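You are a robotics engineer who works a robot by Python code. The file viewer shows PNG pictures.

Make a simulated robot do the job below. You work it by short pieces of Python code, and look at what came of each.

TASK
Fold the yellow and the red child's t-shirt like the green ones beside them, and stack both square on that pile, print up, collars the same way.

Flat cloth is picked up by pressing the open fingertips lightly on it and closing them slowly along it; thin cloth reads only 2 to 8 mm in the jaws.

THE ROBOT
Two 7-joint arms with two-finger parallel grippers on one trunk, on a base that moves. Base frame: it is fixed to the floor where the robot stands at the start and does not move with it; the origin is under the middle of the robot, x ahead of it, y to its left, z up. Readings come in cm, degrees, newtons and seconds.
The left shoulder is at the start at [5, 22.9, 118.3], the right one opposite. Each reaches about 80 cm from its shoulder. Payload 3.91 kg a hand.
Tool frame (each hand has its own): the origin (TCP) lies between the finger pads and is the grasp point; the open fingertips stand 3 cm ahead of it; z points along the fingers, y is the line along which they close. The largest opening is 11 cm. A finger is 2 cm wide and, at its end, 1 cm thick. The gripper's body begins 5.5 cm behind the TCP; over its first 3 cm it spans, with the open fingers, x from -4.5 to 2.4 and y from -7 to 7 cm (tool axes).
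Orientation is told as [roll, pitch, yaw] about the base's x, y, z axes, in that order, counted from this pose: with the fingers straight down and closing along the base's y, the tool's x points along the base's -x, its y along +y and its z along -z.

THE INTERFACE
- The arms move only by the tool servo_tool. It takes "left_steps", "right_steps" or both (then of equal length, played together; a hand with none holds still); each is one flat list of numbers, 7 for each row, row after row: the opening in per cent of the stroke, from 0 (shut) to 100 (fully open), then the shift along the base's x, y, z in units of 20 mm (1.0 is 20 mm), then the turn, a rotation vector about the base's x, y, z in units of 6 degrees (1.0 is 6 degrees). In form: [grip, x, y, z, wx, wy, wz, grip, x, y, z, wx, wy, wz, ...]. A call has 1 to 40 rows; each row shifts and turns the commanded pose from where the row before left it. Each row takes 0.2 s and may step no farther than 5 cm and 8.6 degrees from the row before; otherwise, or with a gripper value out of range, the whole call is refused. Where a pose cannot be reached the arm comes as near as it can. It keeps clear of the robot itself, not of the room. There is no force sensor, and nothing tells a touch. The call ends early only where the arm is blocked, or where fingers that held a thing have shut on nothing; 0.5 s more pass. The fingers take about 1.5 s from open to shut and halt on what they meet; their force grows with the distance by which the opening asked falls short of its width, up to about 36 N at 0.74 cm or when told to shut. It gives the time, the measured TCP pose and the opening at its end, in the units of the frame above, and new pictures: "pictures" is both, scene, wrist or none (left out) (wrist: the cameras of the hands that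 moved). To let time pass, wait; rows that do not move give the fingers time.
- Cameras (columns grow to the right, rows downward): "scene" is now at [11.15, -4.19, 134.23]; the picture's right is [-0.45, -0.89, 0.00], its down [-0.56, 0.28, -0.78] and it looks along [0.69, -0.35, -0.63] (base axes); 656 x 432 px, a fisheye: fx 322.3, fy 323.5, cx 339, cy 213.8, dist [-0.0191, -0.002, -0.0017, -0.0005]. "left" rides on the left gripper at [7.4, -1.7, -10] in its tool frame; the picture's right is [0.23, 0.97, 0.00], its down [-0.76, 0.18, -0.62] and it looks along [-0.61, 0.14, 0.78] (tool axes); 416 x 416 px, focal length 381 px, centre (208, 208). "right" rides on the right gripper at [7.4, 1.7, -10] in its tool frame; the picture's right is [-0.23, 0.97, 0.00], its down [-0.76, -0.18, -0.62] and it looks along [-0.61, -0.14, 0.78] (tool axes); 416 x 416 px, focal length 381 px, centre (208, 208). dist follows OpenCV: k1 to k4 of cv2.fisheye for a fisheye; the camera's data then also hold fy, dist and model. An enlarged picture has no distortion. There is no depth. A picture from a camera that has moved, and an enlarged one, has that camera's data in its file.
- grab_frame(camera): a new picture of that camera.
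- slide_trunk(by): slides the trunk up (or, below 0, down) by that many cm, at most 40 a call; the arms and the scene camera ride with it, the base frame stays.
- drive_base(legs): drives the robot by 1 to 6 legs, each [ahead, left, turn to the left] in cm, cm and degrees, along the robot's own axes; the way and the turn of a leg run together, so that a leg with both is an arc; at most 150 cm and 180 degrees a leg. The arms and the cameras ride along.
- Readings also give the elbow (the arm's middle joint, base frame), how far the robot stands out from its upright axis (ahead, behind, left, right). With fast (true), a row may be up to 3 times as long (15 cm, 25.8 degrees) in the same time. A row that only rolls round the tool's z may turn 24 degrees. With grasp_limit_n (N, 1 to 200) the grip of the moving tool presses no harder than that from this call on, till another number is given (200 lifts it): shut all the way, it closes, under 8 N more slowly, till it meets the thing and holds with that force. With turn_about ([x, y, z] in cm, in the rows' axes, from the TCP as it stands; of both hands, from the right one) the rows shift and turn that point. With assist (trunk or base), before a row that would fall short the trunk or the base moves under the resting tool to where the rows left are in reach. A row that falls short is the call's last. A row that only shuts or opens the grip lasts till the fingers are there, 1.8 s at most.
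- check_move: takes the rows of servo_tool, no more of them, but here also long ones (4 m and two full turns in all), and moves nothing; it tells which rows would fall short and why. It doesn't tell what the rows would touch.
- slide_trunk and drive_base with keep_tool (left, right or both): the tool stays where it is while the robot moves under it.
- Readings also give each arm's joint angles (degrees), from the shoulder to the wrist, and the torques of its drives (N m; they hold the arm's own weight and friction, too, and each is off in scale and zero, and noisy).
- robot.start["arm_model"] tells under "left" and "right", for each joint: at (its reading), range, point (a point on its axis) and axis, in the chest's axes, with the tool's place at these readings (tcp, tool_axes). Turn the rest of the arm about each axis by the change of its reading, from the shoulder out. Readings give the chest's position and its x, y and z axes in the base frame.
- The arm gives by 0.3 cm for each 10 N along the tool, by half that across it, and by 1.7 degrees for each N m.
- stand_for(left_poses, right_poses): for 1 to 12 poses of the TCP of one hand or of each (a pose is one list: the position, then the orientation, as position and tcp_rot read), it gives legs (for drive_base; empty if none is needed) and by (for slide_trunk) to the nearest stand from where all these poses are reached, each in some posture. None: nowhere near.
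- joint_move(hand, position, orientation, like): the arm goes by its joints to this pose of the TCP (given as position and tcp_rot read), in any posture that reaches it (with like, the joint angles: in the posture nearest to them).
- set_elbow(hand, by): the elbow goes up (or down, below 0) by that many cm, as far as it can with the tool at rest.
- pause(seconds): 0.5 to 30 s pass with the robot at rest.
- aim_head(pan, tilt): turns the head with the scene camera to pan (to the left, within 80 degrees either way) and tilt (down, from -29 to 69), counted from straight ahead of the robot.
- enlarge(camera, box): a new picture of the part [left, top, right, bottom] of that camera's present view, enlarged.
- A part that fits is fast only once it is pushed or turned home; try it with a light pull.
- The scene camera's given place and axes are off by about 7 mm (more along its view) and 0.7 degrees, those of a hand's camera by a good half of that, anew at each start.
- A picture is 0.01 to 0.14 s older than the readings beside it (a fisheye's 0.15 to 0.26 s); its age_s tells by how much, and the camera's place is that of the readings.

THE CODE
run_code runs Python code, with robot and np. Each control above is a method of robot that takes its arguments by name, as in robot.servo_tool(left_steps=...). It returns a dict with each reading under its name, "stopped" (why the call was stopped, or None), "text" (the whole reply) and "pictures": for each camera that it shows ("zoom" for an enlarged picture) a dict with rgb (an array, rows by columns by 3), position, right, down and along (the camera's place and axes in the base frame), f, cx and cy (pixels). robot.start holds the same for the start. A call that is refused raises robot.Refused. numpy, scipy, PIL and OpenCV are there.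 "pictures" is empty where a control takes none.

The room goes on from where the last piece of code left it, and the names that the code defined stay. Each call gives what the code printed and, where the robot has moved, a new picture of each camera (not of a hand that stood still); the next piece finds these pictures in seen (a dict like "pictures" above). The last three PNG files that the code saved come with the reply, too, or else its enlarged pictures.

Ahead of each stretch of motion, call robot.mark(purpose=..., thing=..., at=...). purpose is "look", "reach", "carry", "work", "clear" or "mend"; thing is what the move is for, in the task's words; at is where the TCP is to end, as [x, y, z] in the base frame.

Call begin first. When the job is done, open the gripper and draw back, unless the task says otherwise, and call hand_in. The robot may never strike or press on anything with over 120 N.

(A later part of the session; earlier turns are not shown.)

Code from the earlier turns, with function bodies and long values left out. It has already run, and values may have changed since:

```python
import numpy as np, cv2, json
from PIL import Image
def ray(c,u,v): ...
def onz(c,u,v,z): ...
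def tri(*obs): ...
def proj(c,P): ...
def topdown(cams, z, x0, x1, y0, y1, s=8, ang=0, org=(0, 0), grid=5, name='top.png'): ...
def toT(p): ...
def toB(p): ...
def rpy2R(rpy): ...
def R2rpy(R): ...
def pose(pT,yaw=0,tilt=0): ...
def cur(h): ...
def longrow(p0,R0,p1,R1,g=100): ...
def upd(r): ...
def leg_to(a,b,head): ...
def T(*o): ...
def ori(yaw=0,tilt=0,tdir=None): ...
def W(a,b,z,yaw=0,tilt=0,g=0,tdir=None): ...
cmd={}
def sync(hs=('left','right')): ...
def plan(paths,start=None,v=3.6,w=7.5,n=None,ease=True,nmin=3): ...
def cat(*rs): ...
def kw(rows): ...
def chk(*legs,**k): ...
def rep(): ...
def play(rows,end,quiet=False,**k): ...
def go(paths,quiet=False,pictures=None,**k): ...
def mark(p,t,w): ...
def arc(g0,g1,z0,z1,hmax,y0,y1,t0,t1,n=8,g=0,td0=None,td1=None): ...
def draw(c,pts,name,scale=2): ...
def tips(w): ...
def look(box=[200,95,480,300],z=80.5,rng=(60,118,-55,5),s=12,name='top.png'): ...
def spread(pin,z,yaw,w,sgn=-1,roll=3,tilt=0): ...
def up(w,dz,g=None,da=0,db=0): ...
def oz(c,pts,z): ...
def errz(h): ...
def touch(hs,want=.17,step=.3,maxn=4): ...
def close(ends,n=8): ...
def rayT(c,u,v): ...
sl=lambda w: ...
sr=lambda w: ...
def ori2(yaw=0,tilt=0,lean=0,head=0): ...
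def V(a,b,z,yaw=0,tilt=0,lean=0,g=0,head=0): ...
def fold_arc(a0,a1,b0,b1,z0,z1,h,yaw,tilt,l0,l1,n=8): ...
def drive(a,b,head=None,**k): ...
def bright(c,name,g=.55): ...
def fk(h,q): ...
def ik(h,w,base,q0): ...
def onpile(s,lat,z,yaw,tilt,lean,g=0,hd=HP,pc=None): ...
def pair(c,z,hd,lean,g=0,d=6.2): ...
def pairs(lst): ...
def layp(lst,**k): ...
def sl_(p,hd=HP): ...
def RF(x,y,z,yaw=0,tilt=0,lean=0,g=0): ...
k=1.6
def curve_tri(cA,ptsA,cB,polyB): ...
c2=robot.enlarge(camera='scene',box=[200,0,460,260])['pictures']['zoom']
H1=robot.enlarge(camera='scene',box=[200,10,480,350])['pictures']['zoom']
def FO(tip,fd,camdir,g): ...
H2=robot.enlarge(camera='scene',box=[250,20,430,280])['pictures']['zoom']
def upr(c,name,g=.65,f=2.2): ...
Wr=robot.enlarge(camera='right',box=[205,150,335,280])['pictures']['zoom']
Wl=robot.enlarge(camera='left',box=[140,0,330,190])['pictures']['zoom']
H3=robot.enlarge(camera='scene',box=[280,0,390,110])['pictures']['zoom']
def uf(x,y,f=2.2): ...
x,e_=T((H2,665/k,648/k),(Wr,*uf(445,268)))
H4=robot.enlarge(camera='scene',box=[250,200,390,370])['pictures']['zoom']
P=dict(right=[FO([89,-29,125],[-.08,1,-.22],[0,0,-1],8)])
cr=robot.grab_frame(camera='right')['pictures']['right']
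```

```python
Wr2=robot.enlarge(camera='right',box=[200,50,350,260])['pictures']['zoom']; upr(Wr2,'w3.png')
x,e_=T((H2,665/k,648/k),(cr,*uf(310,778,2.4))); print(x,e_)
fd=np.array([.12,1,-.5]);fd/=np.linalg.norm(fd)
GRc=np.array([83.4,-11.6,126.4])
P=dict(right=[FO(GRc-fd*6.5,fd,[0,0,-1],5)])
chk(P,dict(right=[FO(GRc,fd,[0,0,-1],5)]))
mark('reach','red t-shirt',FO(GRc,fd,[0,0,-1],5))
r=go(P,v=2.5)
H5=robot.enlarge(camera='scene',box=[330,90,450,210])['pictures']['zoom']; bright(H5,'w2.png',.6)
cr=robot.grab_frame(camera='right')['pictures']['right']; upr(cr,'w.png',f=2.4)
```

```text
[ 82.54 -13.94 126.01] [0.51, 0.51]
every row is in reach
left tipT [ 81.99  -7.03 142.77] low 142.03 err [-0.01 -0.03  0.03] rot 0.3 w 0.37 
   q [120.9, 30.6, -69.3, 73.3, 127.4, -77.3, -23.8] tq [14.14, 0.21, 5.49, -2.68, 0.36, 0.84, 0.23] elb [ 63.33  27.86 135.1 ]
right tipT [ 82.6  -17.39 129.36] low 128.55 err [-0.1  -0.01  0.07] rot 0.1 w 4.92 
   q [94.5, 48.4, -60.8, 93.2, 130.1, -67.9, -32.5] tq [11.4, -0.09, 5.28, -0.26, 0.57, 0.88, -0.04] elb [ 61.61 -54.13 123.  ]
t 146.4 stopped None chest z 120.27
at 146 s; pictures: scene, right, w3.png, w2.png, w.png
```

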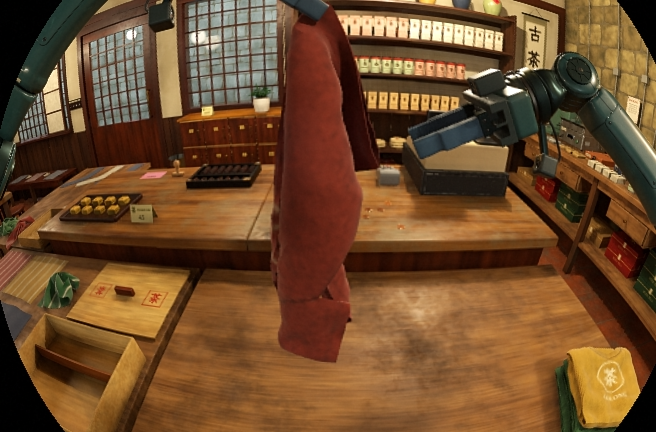

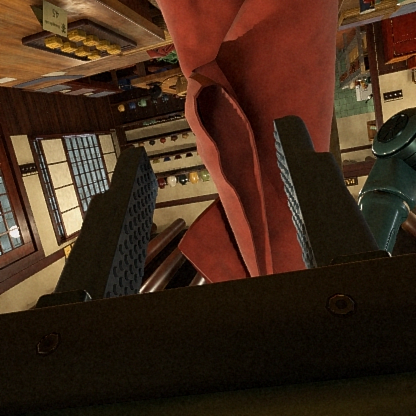

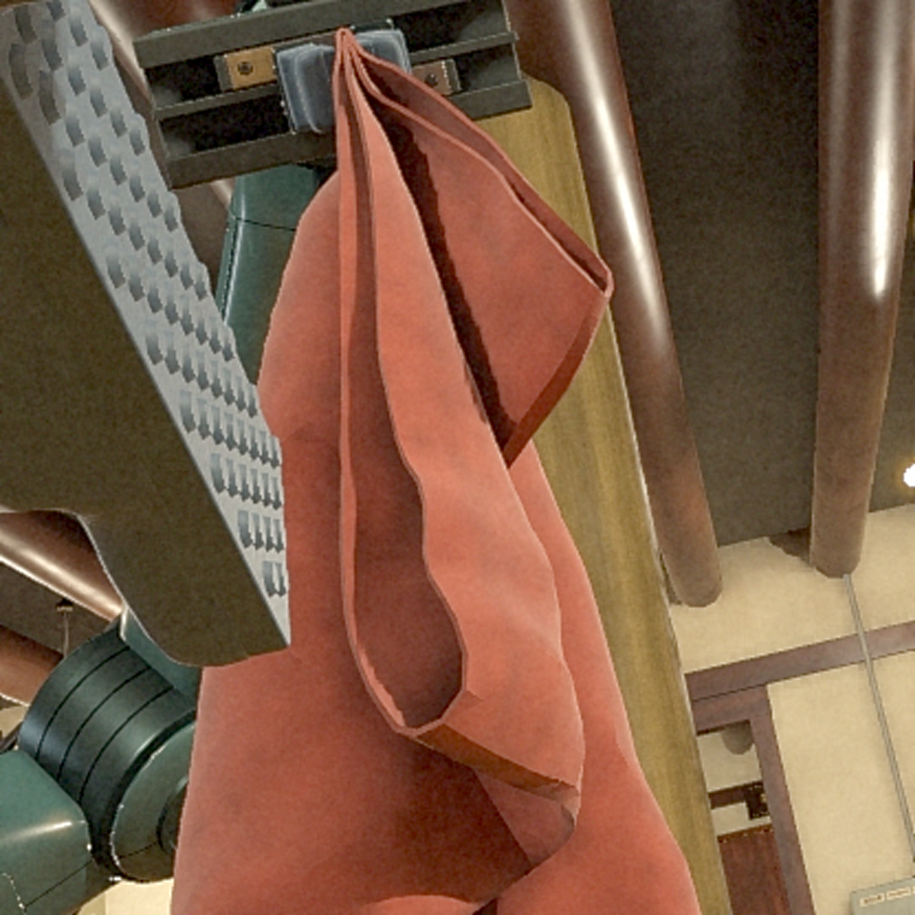

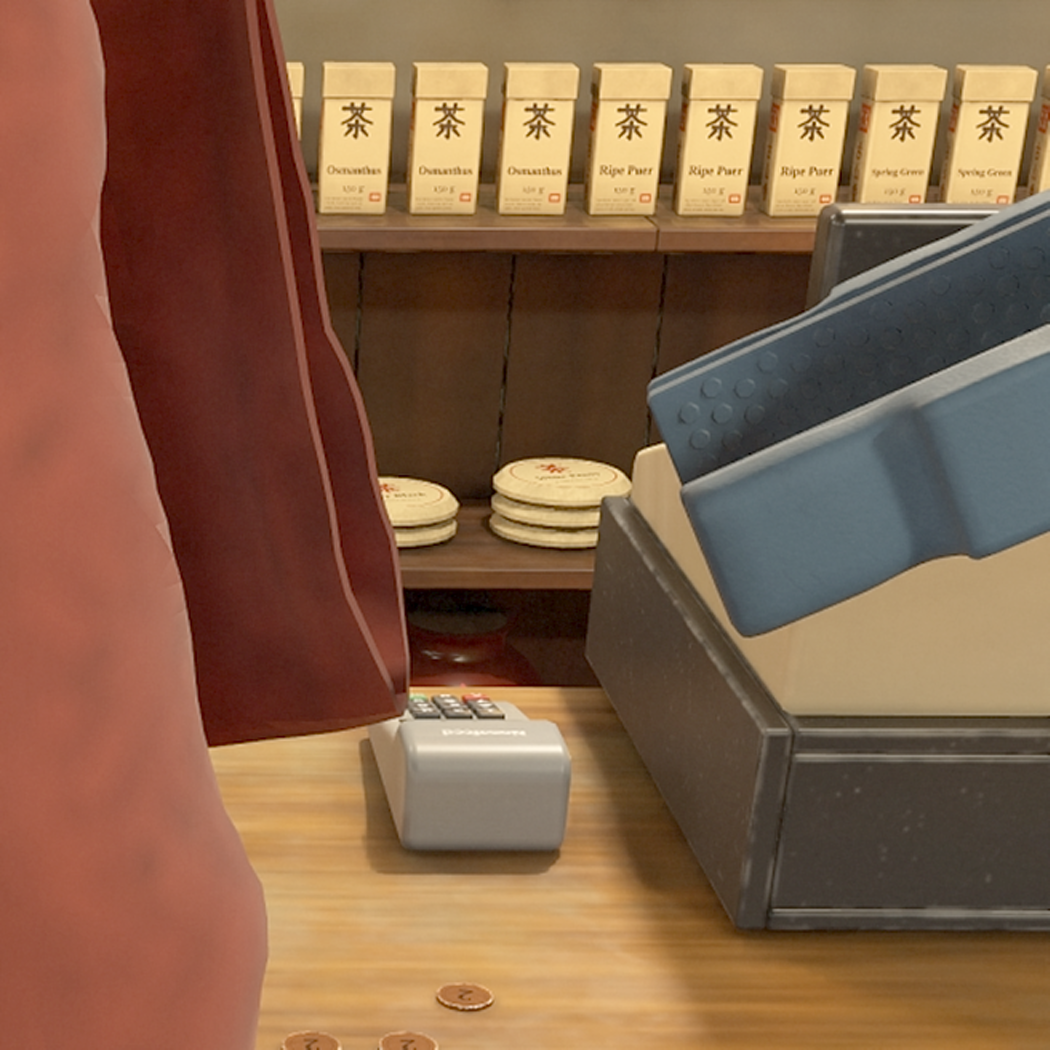

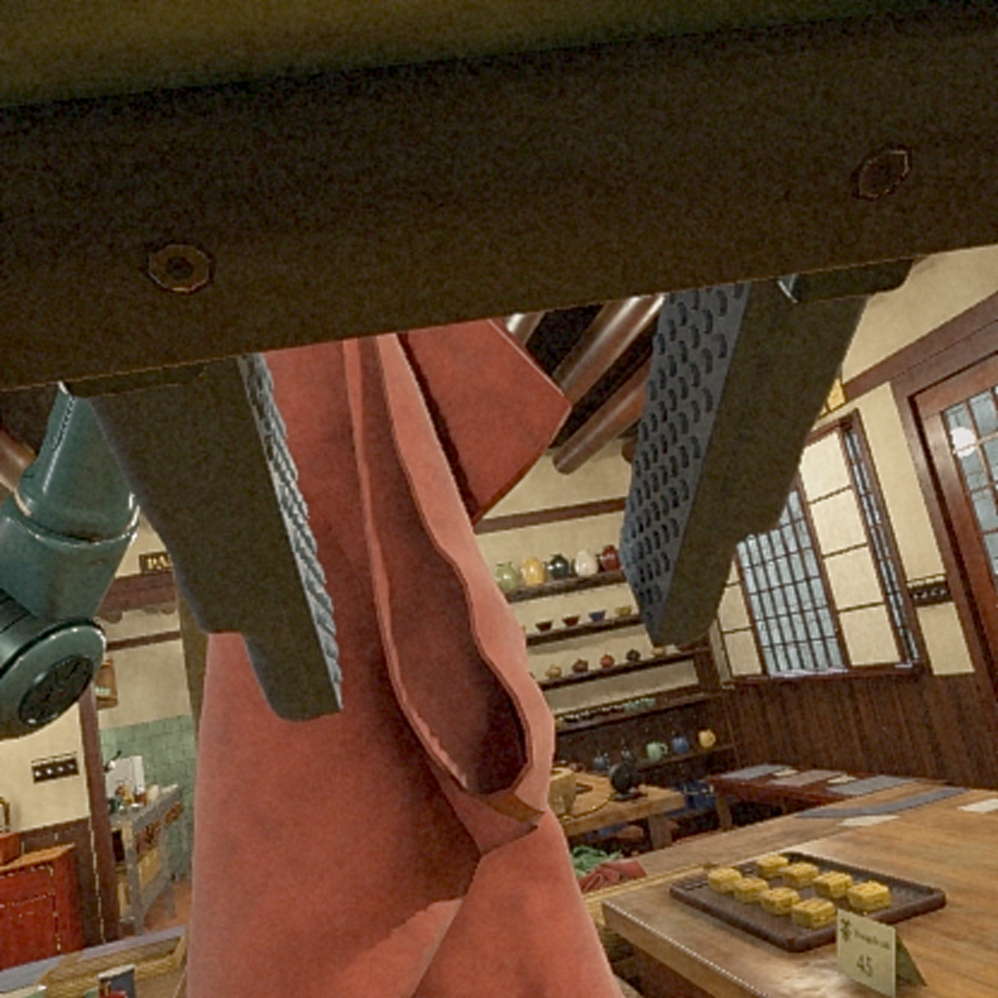

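```python
x,e_=T((H5,400/k,715/k),(cr,*uf(487,797,2.4))); print(x,e_)
print(T((cr,*uf(487,797,2.4)),(Wr2,*uf(412,735)),(Wr,*uf(445,268))))
w=cmd['right']
for s in(-1,1):
  for t in(-1,1):
    p=w[0]+s*w[1][:,1]*2.46+t*w[1][:,0]*1.0
    print(toT(p),np.round(np.array(proj(H5,p))*k),np.round((416-np.array(proj(cr,p)))*2.4))
print('tip seen',T((H5,648/k,390/k),(cr,*uf(620,560,2.4))))
```

```text
[ 82.38 -13.81 126.07] [0.49, 0.49]
(array([ 82.77, -13.38, 126.5 ]), [0.14, 0.09, 0.22])
[ 85.2  -17.23 130.19] [631. 343.] [631. 560.]
[ 85.1  -18.12 128.39] [680. 468.] [670. 660.]
[ 80.32 -16.65 130.19] [659. 425.] [350. 615.]
[ 80.21 -17.53 128.39] [714. 564.] [366. 724.]
tip seen (array([ 84.82, -17.5 , 129.9 ]), [0.3, 0.3])
at 146 s; pictures: none, as the robot has not moved
```

```python
GRc=np.array([83.2,-10.9,127.2])
r1,e1=plan(dict(right=[FO(GRc,fd,[0,0,-1],4)]),v=1.8)
r2,e2=plan(dict(right=[FO(GRc,fd,[0,0,-1],0)]),start=e1,n=5,ease=False)
r2={h:np.vstack([x,np.zeros((2,7))]) for h,x in r2.items()}
r=play(cat(r1,r2),e2)
H5=robot.enlarge(camera='scene',box=[310,90,430,210])['pictures']['zoom']; bright(H5,'w2.png',.6)
```

```text
left tipT [ 82.    -7.04 142.78] low 142.04 err [-0.   -0.04  0.04] rot 0.3 w 0.37 
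   q [120.9, 30.6, -69.3, 73.3, 127.4, -77.3, -23.8] tq [13.8, 0.72, 5.24, -2.46, 0.36, 0.84, 0.23] elb [ 63.33  27.86 135.1 ]
right tipT [ 83.12 -10.89 127.28] low 126.47 err [-0.08  0.01  0.08] rot 0.1 w 0.3 
   q [93.3, 40.9, -63.3, 94.7, 123.7, -60.9, -27.7] tq [12.0, -0.31, 5.31, -0.19, 0.46, 0.93, -0.01] elb [ 64.4  -51.06 122.62]
t 151.2 stopped None chest z 120.27
at 151 s; pictures: scene, right, w2.png
```

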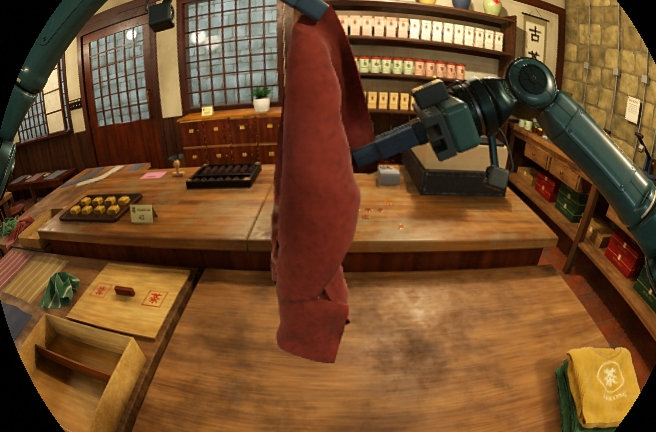

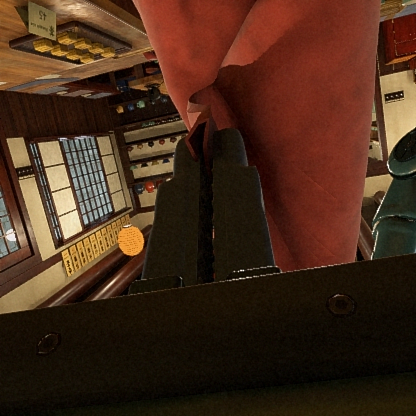

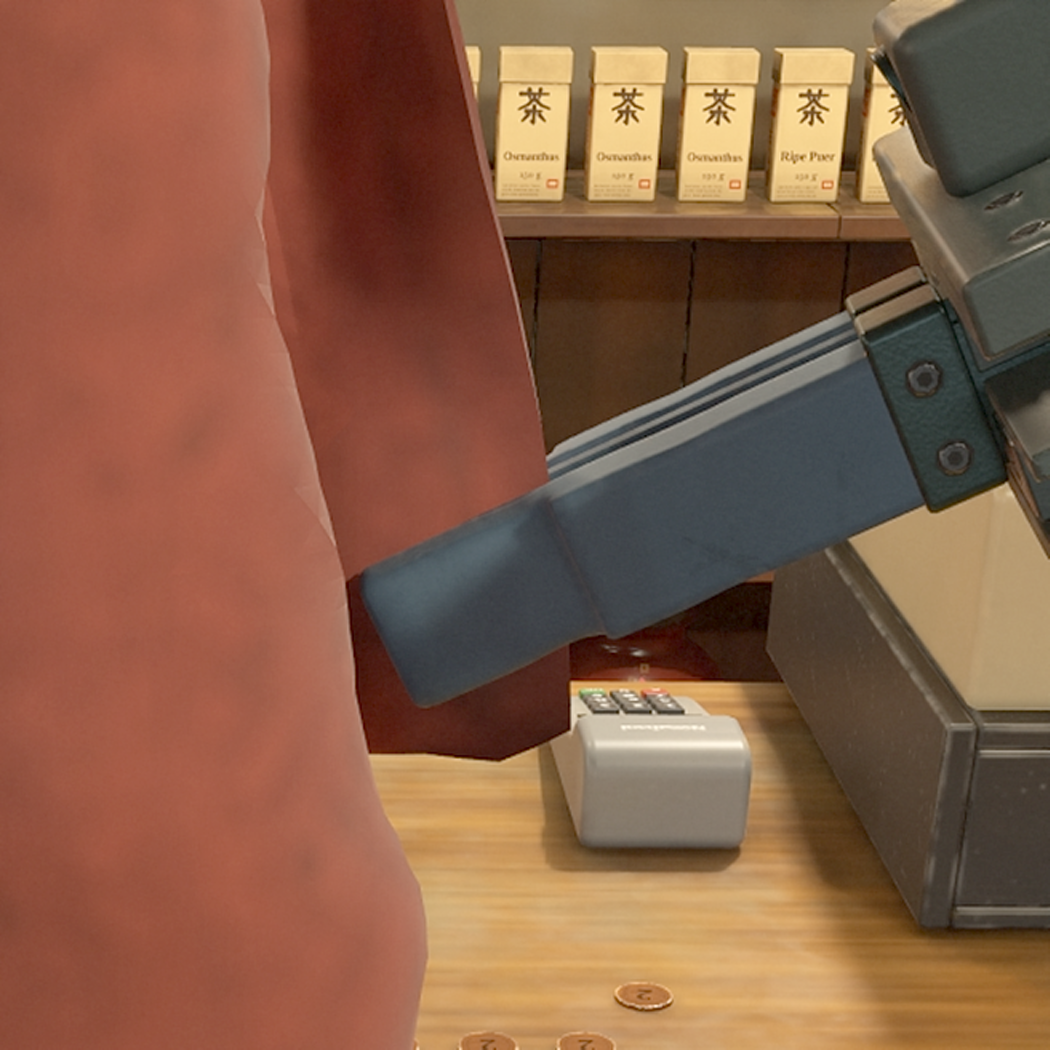

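```python
P=dict(right=[FO([82,-16,132],[.15,.6,-.8],[0,-1,-.5],0),FO([80.5,-17,137],[.25,-.12,-1],[0,-1,0],0)],
       left=[V(82,-3,137,-90,10,-65),V(81,-4,127.5,-90,8,-75)])
P2=dict(left=[V(81,-3.5,127.3,-90,8,-75,3.5),V(80.5,5,126,-90,10,-72,5),V(79,16,117,-90,12,-70,5)])
chk(P)
mark('work','red t-shirt',P['right'][-1])
r=go(P,v=2.6,w=7)
mark('clear','red t-shirt',P2['left'][-1])
r1,e1=plan(dict(left=P2['left'][:1]),n=4,ease=False); r2,e2=plan(dict(left=P2['left'][1:]),start=e1)
r=play(cat(r1,r2),e2)
H6=robot.enlarge(camera='scene',box=[220,30,520,400])['pictures']['zoom']; bright(H6,'w2.png',.65)
cl=robot.grab_frame(camera='left')['pictures']['left']; upr(cl,'w.png',g=.8,f=2.4)
```

```text
every row is in reach
left tipT [ 81.02  -4.09 128.52] low 127.65 err [ 0.02 -0.09  0.15] rot 0.1 w 0.37 
   q [89.5, 52.9, -63.2, 104.4, 134.5, -49.0, -36.9] tq [12.55, 1.88, 5.94, -1.86, 0.23, 0.43, 0.28] elb [ 60.17  37.39 121.01]
right tipT [ 80.44 -16.96 137.08] low 136.98 err [-0.06  0.04  0.08] rot 0.1 w 0.3 
   q [141.5, 10.4, -98.3, 60.2, 118.7, -112.2, -39.5] tq [11.28, 3.73, 2.77, -3.97, -0.58, -0.09, -0.01] elb [ 59.26 -35.73 144.21]
t 154.3 stopped None chest z 120.24
left tipT [ 78.99  15.87 117.88] low 117.03 err [-0.01 -0.13  0.03] rot 0.4 w 5.0 
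   q [71.2, 81.8, -60.3, 102.2, 151.8, -64.7, -70.6] tq [9.78, 4.35, 6.74, -1.1, 0.82, 0.29, 0.28] elb [ 46.12  44.17 119.21]
right tipT [ 80.44 -16.99 137.13] low 137.03 err [-0.06  0.01  0.13] rot 0.1 w 0.3 
   q [141.5, 10.5, -98.2, 60.2, 118.7, -112.3, -39.5] tq [10.5, 1.47, 2.7, -3.45, -0.32, 0.11, -0.05] elb [ 59.32 -35.83 144.21]
t 157.3 stopped None chest z 120.25
at 158 s; pictures: scene, right, left, w2.png, w.png
```

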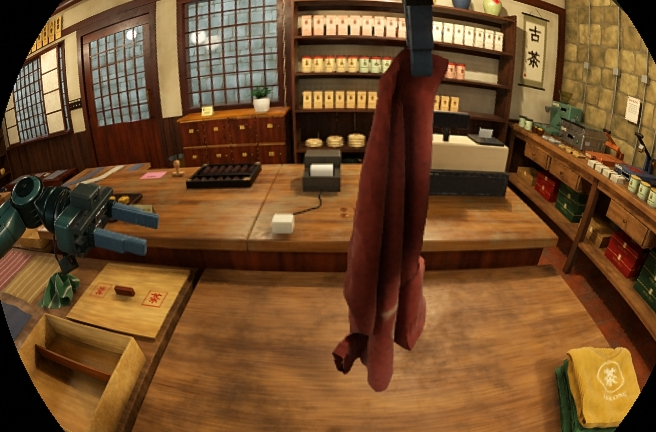

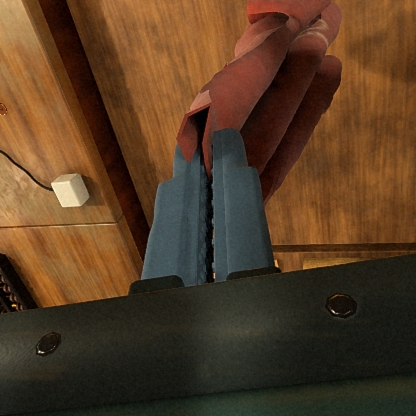

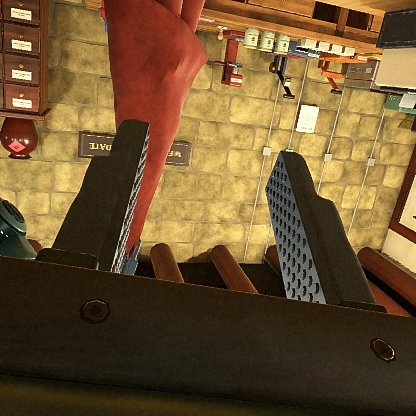

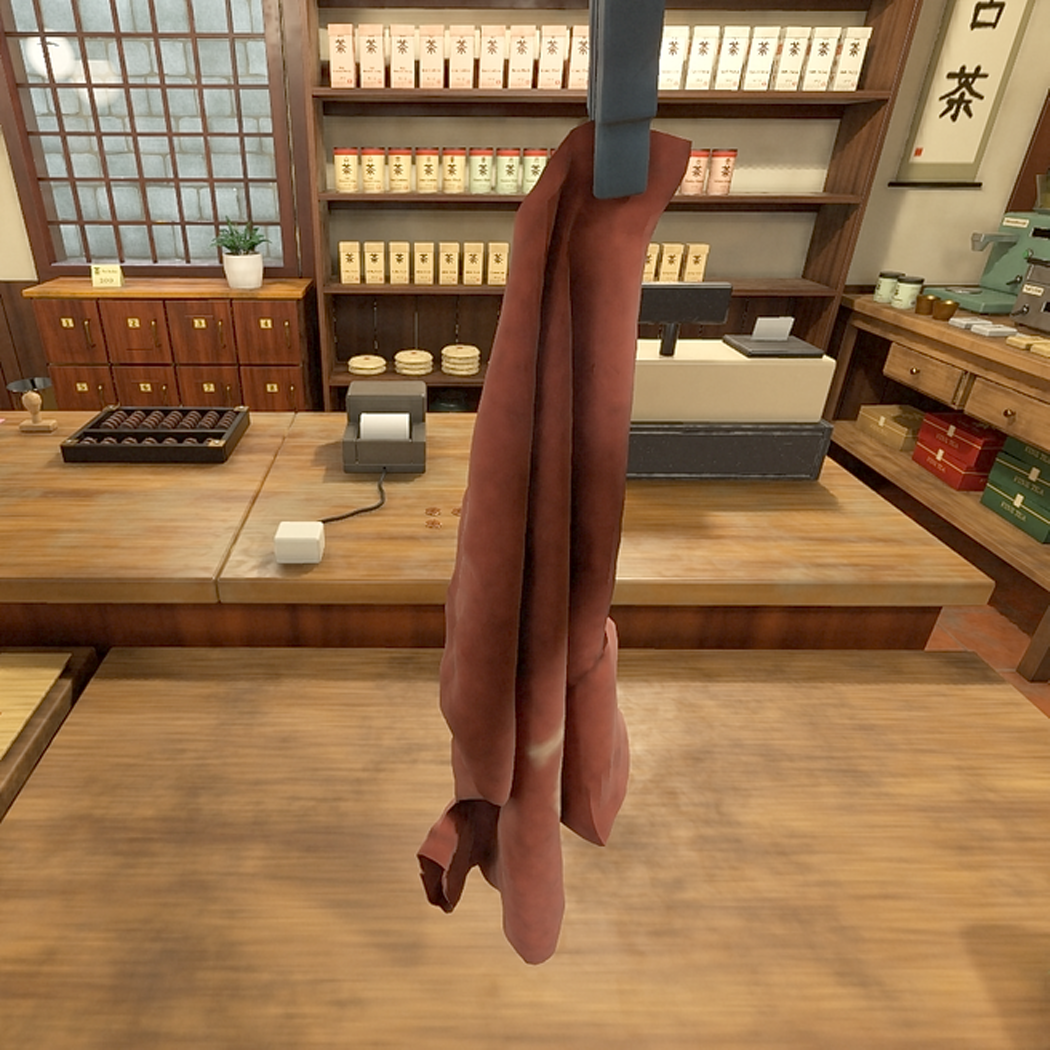

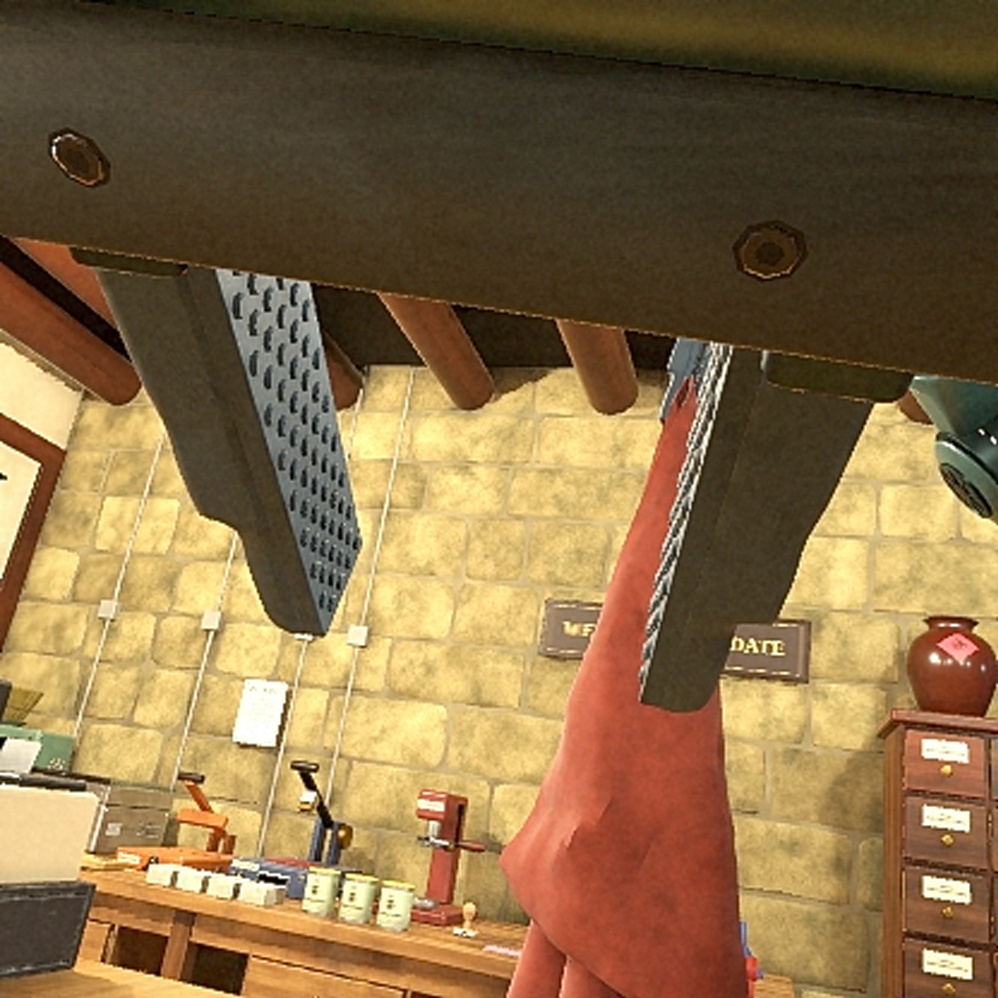

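```python
p,d=rayT(cl,*uf(500,862,2.4)); print([(p+d*(b-p[1])/d[1]).round(1).tolist() for b in (-10,-13,-16)])
P=dict(right=[FO([82,-17,137],[.25,-.05,-1],[np.sin(np.radians(75)),-np.cos(np.radians(75)),0],0)],left=[V(80,11,109,-90,8,-72,6)])
chk(P)
mark('reach','red t-shirt',V(82,-8,110,-90,8,-72,6))
r=go(P,v=2.6,w=7)
H6=robot.enlarge(camera='scene',box=[260,120,500,400])['pictures']['zoom']; bright(H6,'w2.png',.65)
cl=robot.grab_frame(camera='left')['pictures']['left']; upr(cl,'w.png',g=.8,f=2.4)
```

```text
[[85.4, -10.0, 113.3], [86.2, -13.0, 113.2], [87.0, -16.0, 113.0]]
every row is in reach
left tipT [ 79.93  10.88 109.94] low 109.09 err [-0.07 -0.12  0.09] rot 0.3 w 5.99 
   q [62.1, 75.0, -63.9, 103.0, 151.5, -57.1, -80.2] tq [9.98, 5.84, 6.94, -0.18, 0.86, 0.23, 0.26] elb [ 49.08  43.15 116.49]
right tipT [ 81.94 -17.02 137.15] low 136.93 err [-0.06 -0.02  0.15] rot 0.1 w 0.26 
   q [141.6, 10.9, -101.1, 57.8, 121.5, -108.6, -117.7] tq [10.88, 1.66, 2.94, -2.99, -0.34, 0.24, -0.01] elb [ 59.29 -36.06 144.21]
t 161.7 stopped None chest z 120.27
at 162 s; pictures: scene, right, left, w2.png, w.png
```

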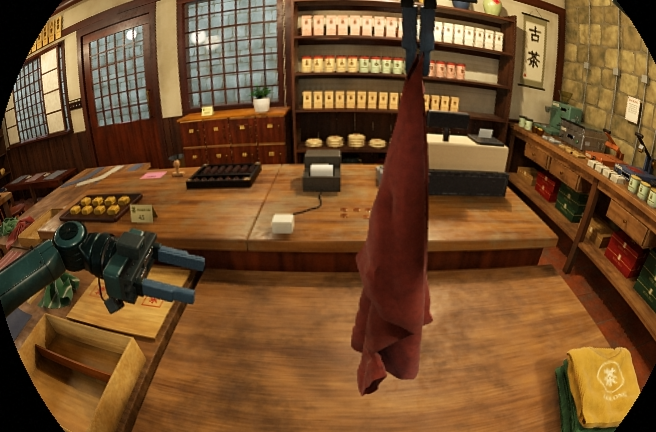

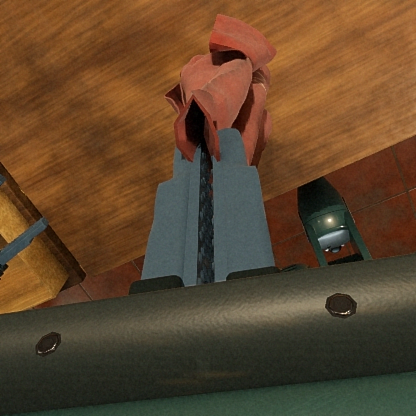

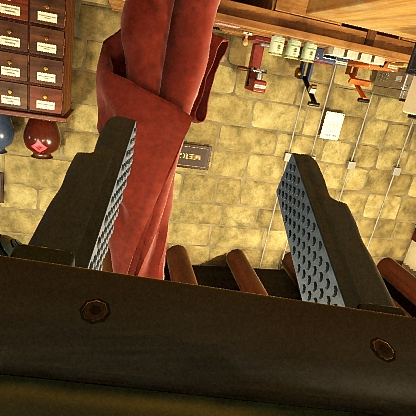

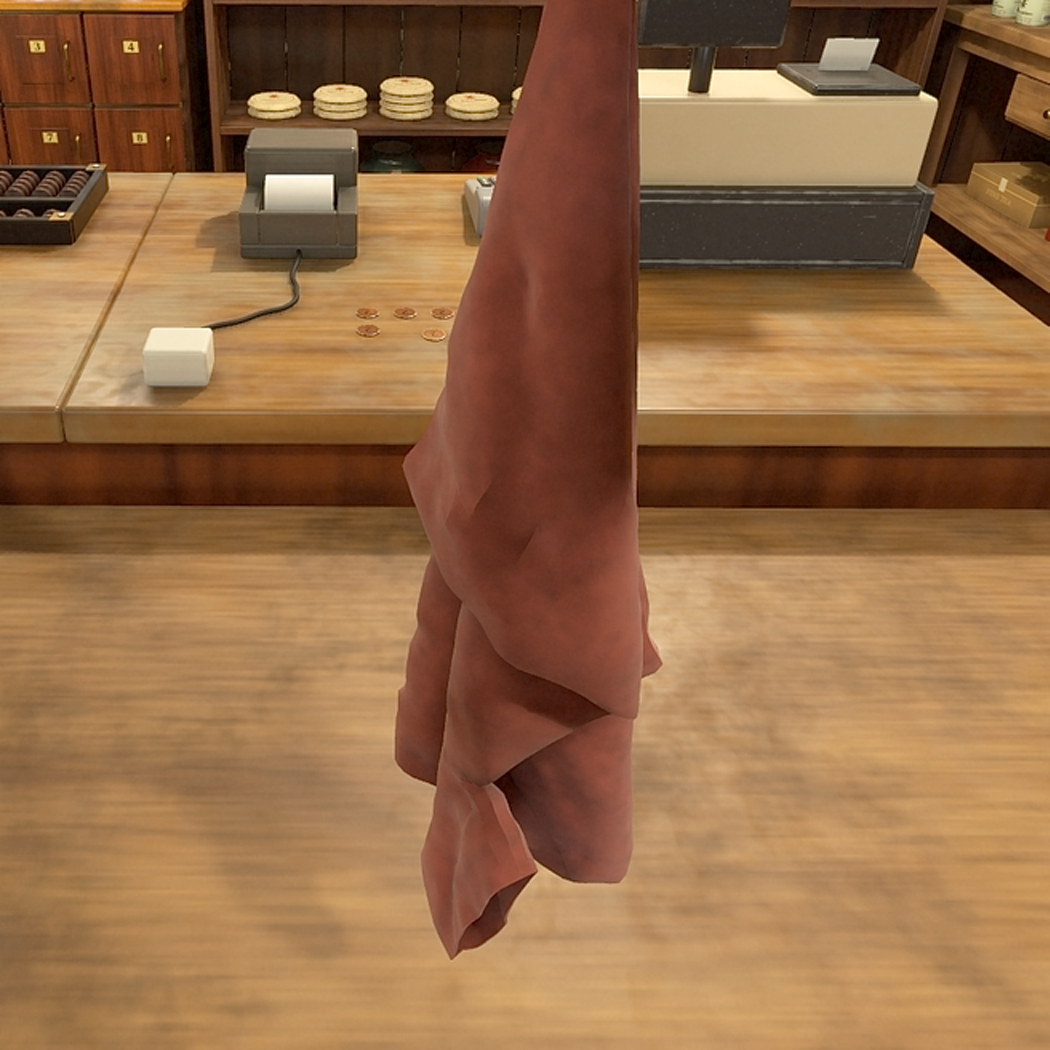

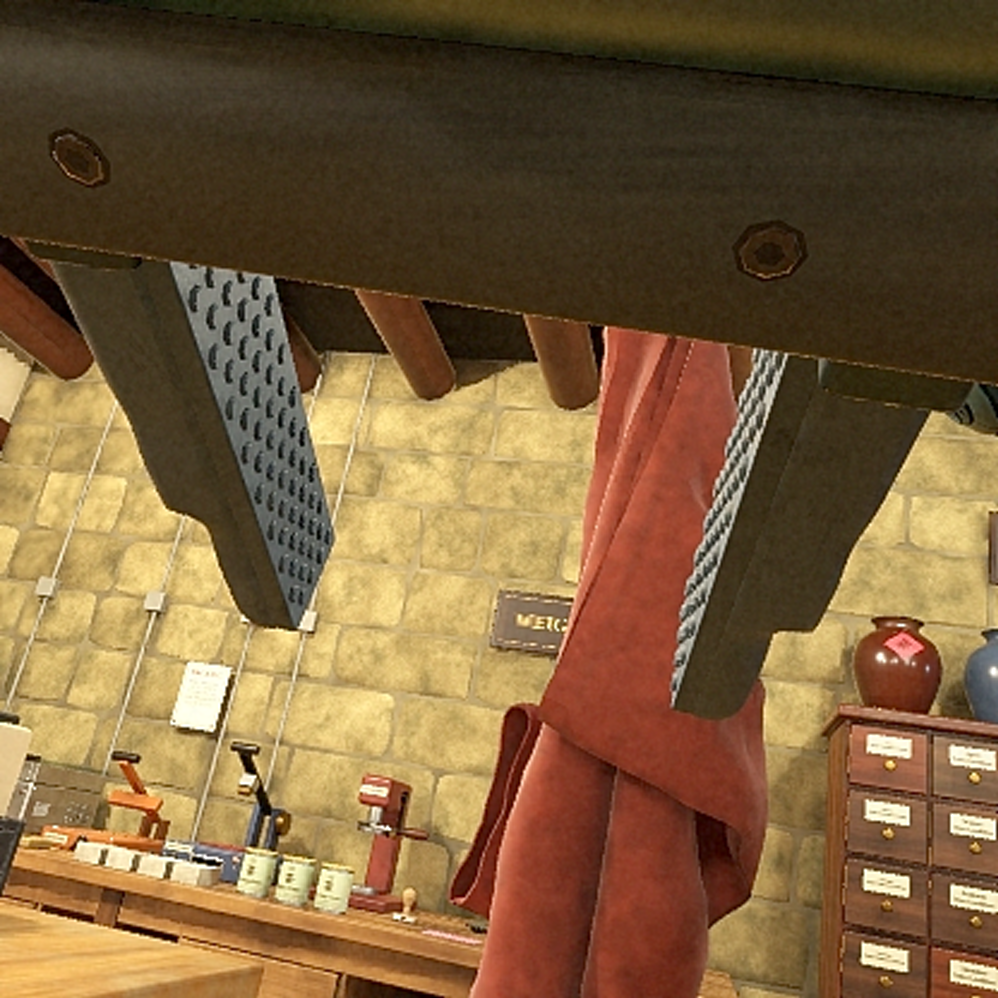

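```python
Wl=robot.enlarge(camera='left',box=[80,20,240,260])['pictures']['zoom']; upr(Wl,'w.png',g=.8)
H7=robot.enlarge(camera='scene',box=[335,200,445,330])['pictures']['zoom']; bright(H7,'w2.png',.6)
x,e_=T((H6,404/k,465/k),(cl,*uf(538,716,2.4))); print(x,e_,np.linalg.norm(x-toT(cmd['right'][0])))
curve_tri(cl,[uf(560,732,2.4),uf(600,757,2.4),uf(650,787,2.4),uf(700,812,2.4),uf(738,832,2.4)],H6,np.array([(404,465),(420,515),(440,565),(462,600),(500,655),(560,685),(635,718)])/k)
```

```text
[ 83.35 -11.59 111.95] [0.15, 0.15] 25.660239193175705
   (183, 111) [ 82.34 -11.91 111.39] [0.01, 0.01]
   (166, 101) [ 80.68 -12.39 110.71] [0.01, 0.01]
   (145, 88) [ 78.66 -13.14 109.95] [0.01, 0.01]
   (124, 78) [ 76.66 -14.18 109.39] [0.01, 0.01]
   (108, 69) [ 75.11 -15.32 108.93] [0.0, 0.0]
at 163 s; pictures: w.png, w2.png
```

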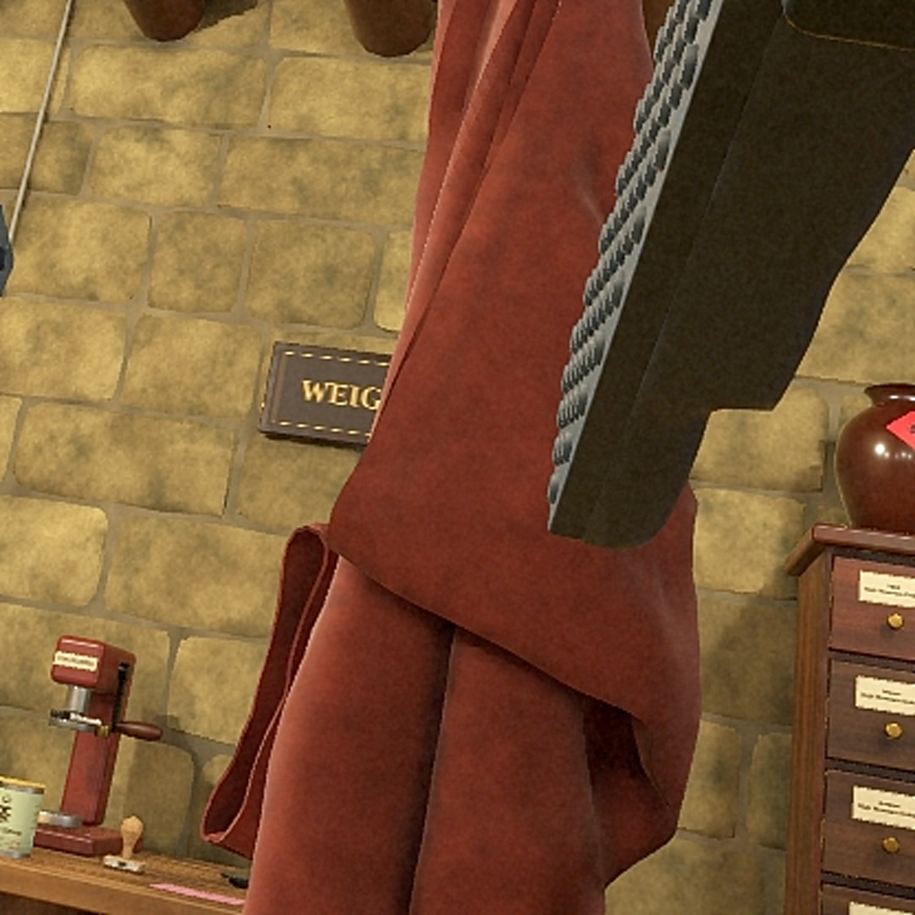

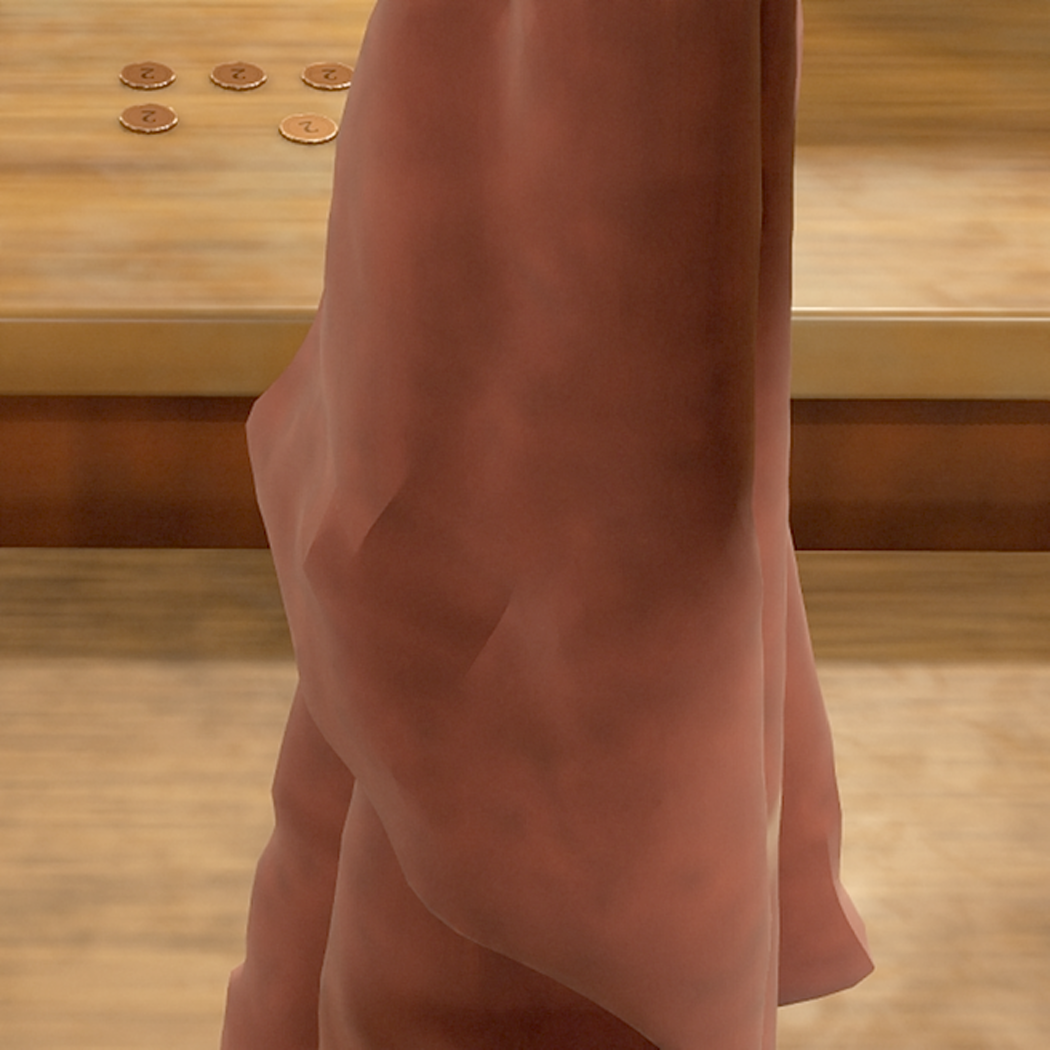

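```python
def hv(d,z=0): return np.array([np.cos(np.radians(d)),np.sin(np.radians(d)),z])
fdl=hv(258,-.17); fdl/=np.linalg.norm(fdl)
GLc=np.array([74.4,-10.3,112.6])
P=dict(right=[FO([78.5,-12,137],[.25,.08,-1],hv(-90+135),0)],left=[FO(GLc-fdl*10,fdl,[0,0,-1],5)])
chk(P,dict(right=P['right'],left=[FO(GLc,fdl,[0,0,-1],4)]))
```

```text
every row is in reach
at 163 s; pictures: scene
```

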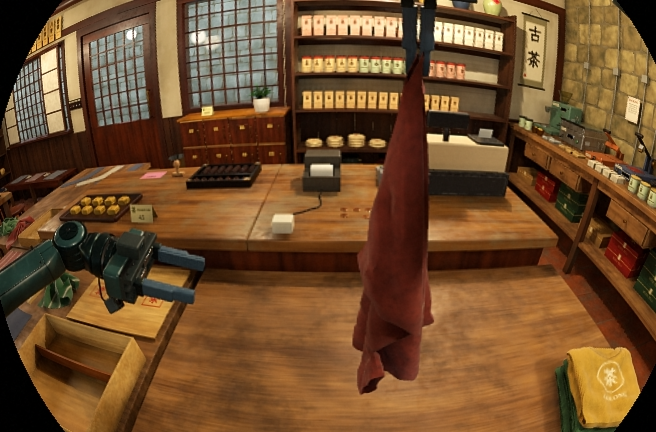

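```python
mark('reach','red t-shirt',FO(GLc,fdl,[0,0,-1],4))
r=go(P,v=2.6,w=6)
H6=robot.enlarge(camera='scene',box=[250,200,430,380])['pictures']['zoom']; bright(H6,'w2.png',.65)
cl=robot.grab_frame(camera='left')['pictures']['left']; upr(cl,'w.png',g=.8,f=2.4)
```

```text
left tipT [ 76.48  -0.8  114.3 ] low 113.42 err [ 0.03 -0.14  0.03] rot 0.3 w 5.11 
   q [60.7, 54.5, -55.0, 101.8, 147.9, -65.2, -70.5] tq [12.8, 4.23, 6.19, 0.38, 1.04, 0.3, 0.18] elb [ 57.44  37.95 111.8 ]
right tipT [ 78.45 -11.99 137.13] low 136.93 err [-0.05  0.01  0.13] rot 0.3 w 0.26 
   q [137.8, 11.4, -87.9, 63.8, 120.0, -107.7, -166.2] tq [10.39, 1.59, 3.15, -3.1, -0.22, 0.26, -0.02] elb [ 60.49 -36.3  143.1 ]
t 165.7 stopped None chest z 120.22
at 166 s; pictures: scene, right, left, w2.png, w.png
```

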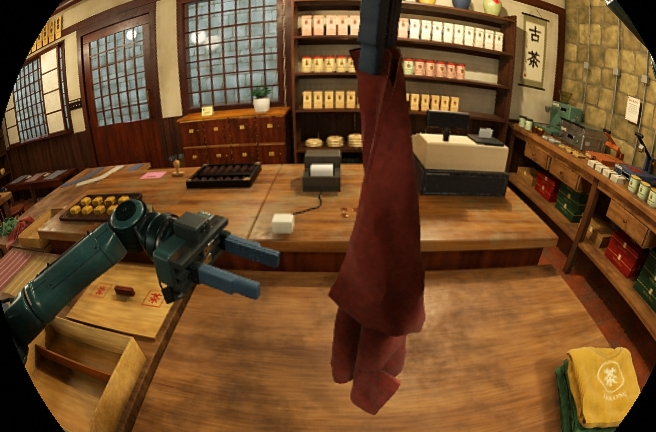

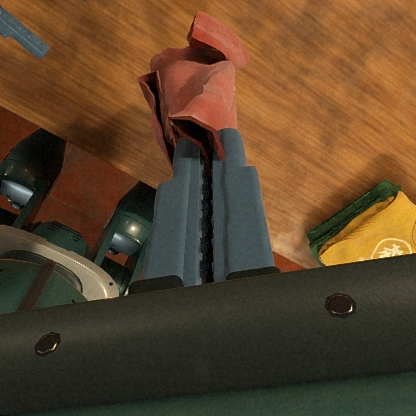

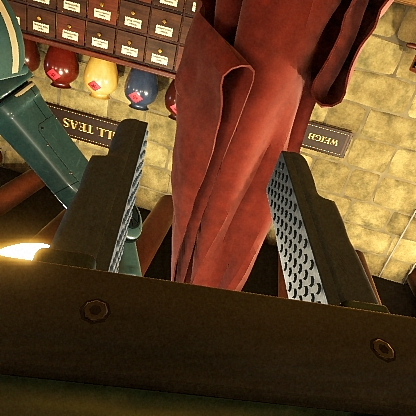

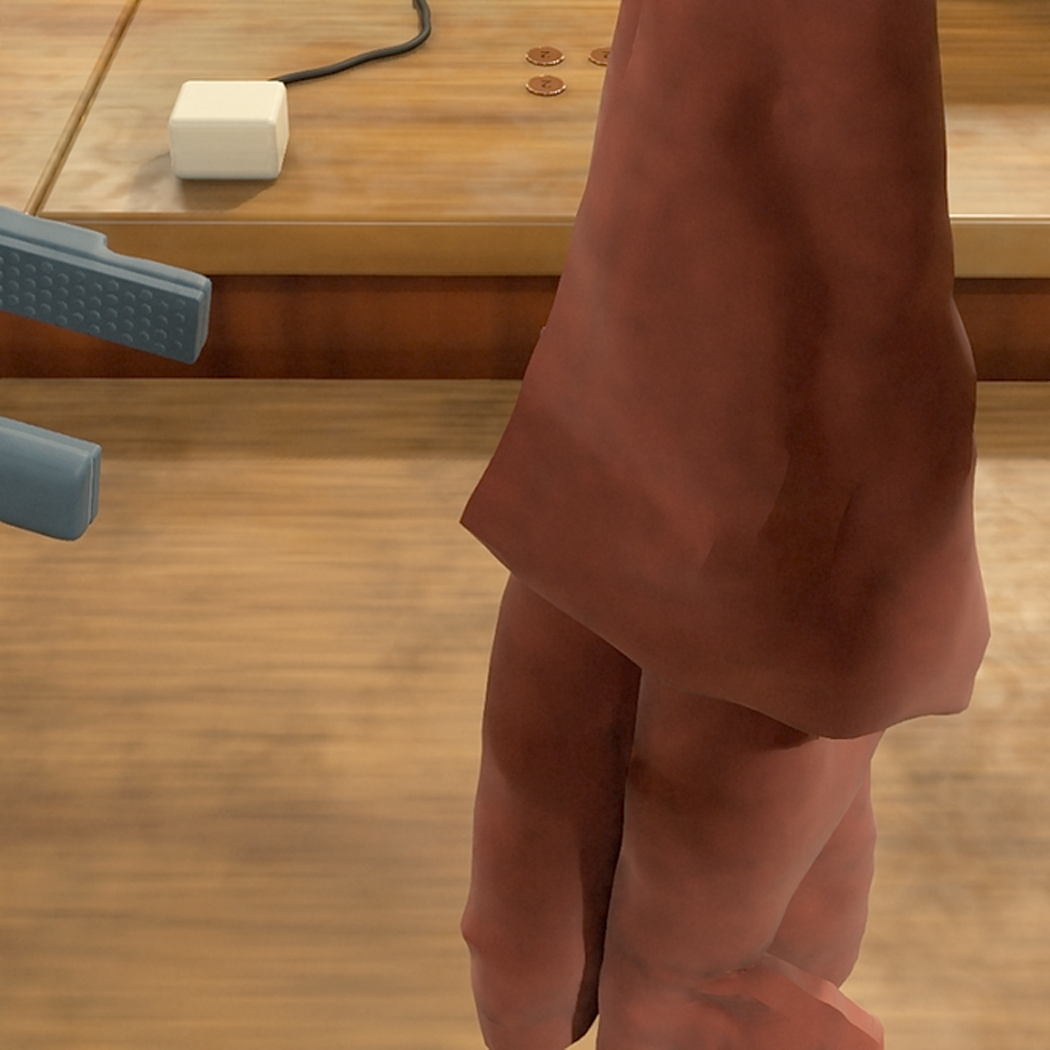

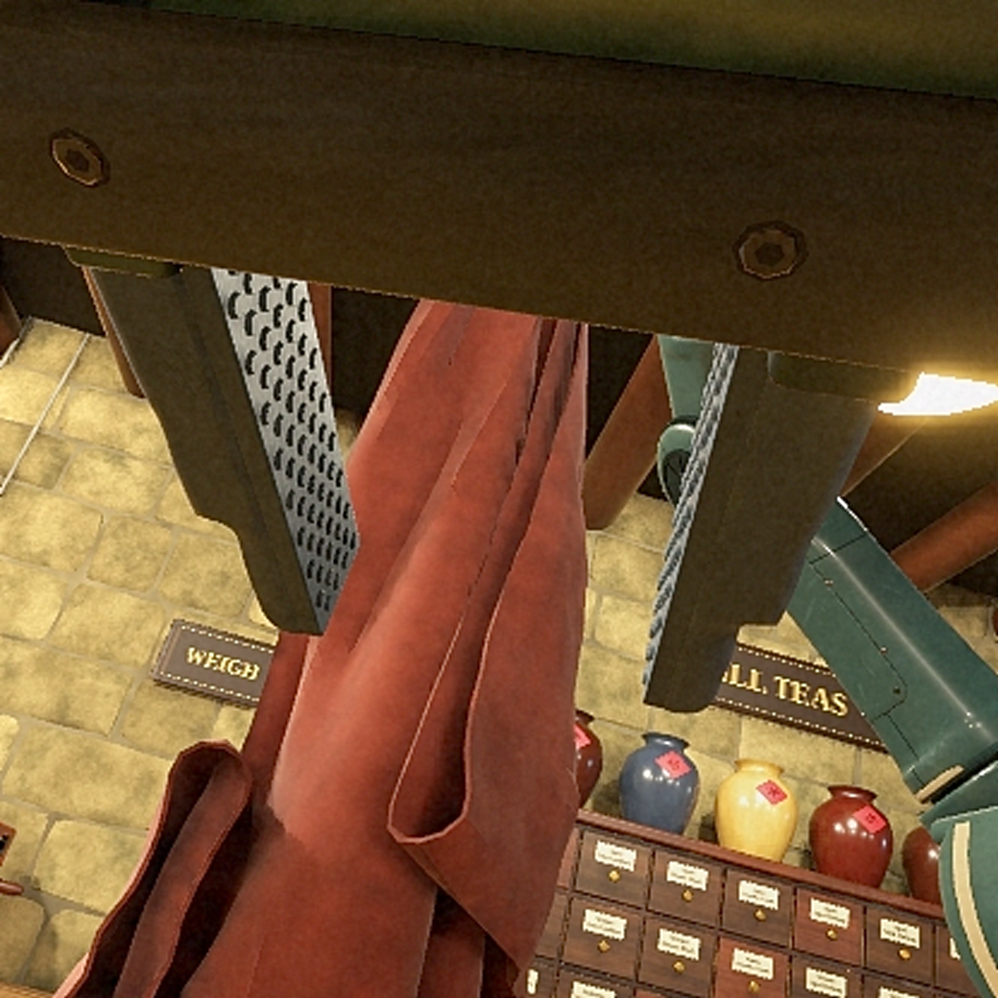

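```python
for u,v in [(400,840),(432,836),(463,818)]:
    print(T((H6,461/k,522/k),(cl,*uf(u,v,2.4))))
curve_tri(cl,[uf(440,888,2.4),uf(480,927,2.4),uf(515,965,2.4)],H6,np.array([(461,522),(512,572),(580,625),(640,668),(730,700),(830,738)])/k)
print('ridge');curve_tri(cl,[uf(320,800,2.4),uf(330,900,2.4),uf(330,980,2.4)],H6,np.array([(560,400),(530,500),(510,575),(487,680),(475,800),(465,920)])/k)
w=cmd['left']
for s in(-1,1):
  for t in(-1,1):
    p=w[0]+s*w[1][:,1]*2.55+t*w[1][:,0]*1.0
    print(toT(p),np.round(np.array(proj(H6,p))*k),np.round((416-np.array(proj(cl,p)))*2.4))
```

```text
(array([ 76.59,  -7.87, 111.51]), [0.36, 0.36])
(array([ 76.02,  -7.9 , 111.86]), [0.23, 0.23])
(array([ 75.44,  -7.93, 112.4 ]), [0.23, 0.23])
   (233, 46) [ 75.69  -8.49 111.11] [0.0, 0.0]
   (216, 30) [ 74.42 -10.   110.63] [0.0, 0.0]
   (201, 14) [ 73.11 -11.84 110.1 ] [0.0, 0.0]
ridge
   (283, 83) [ 78.86 -10.14 112.45] [0.0, 0.0]
   (278, 41) [ 77.95  -9.47 110.36] [0.0, 0.0]
   (278, 8) [ 77.47  -9.08 108.84] [0.0, 0.0]
[ 73.92  -0.29 115.26] [ 84. 458.] [662. 617.]
[ 73.99   0.04 113.29] [ 81. 528.] [646. 729.]
[ 78.91  -1.35 115.26] [180. 313.] [364. 559.]
[ 78.98  -1.02 113.29] [174. 379.] [325. 661.]
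at 166 s; pictures: none, as the robot has not moved
```

```python
fdl=hv(250,-.17); fdl/=np.linalg.norm(fdl)
GLc=np.array([75.1,-9.7,112.7])
P=dict(left=[FO(GLc-fdl*4.5+[.2,0,0],fdl,[0,0,-1],3.6),FO(GLc,fdl,[0,0,-1],3.4)])
chk(P)
r=go(P,v=1.8)
cl=robot.grab_frame(camera='left')['pictures']['left']; upr(cl,'w.png',g=.8,f=2.4)
H6=robot.enlarge(camera='scene',box=[280,230,400,350])['pictures']['zoom']; bright(H6,'w2.png',.65)
```

```text
every row is in reach
left tipT [ 75.09  -9.83 112.81] low 111.92 err [-0.01 -0.13  0.11] rot 0.2 w 3.29 
   q [63.8, 40.0, -61.0, 98.7, 142.8, -62.6, -69.1] tq [13.56, 3.12, 6.61, 0.96, 0.97, 0.28, 0.23] elb [ 62.73  32.3  110.09]
right tipT [ 78.44 -12.01 137.14] low 136.94 err [-0.06 -0.01  0.14] rot 0.3 w 0.26 
   q [137.8, 11.3, -87.9, 63.7, 120.0, -107.7, -166.2] tq [10.63, 1.85, 3.13, -2.75, -0.19, 0.31, -0.06] elb [ 60.44 -36.2  143.01]
t 169.2 stopped None chest z 120.18
at 170 s; pictures: scene, left, w.png, w2.png
```

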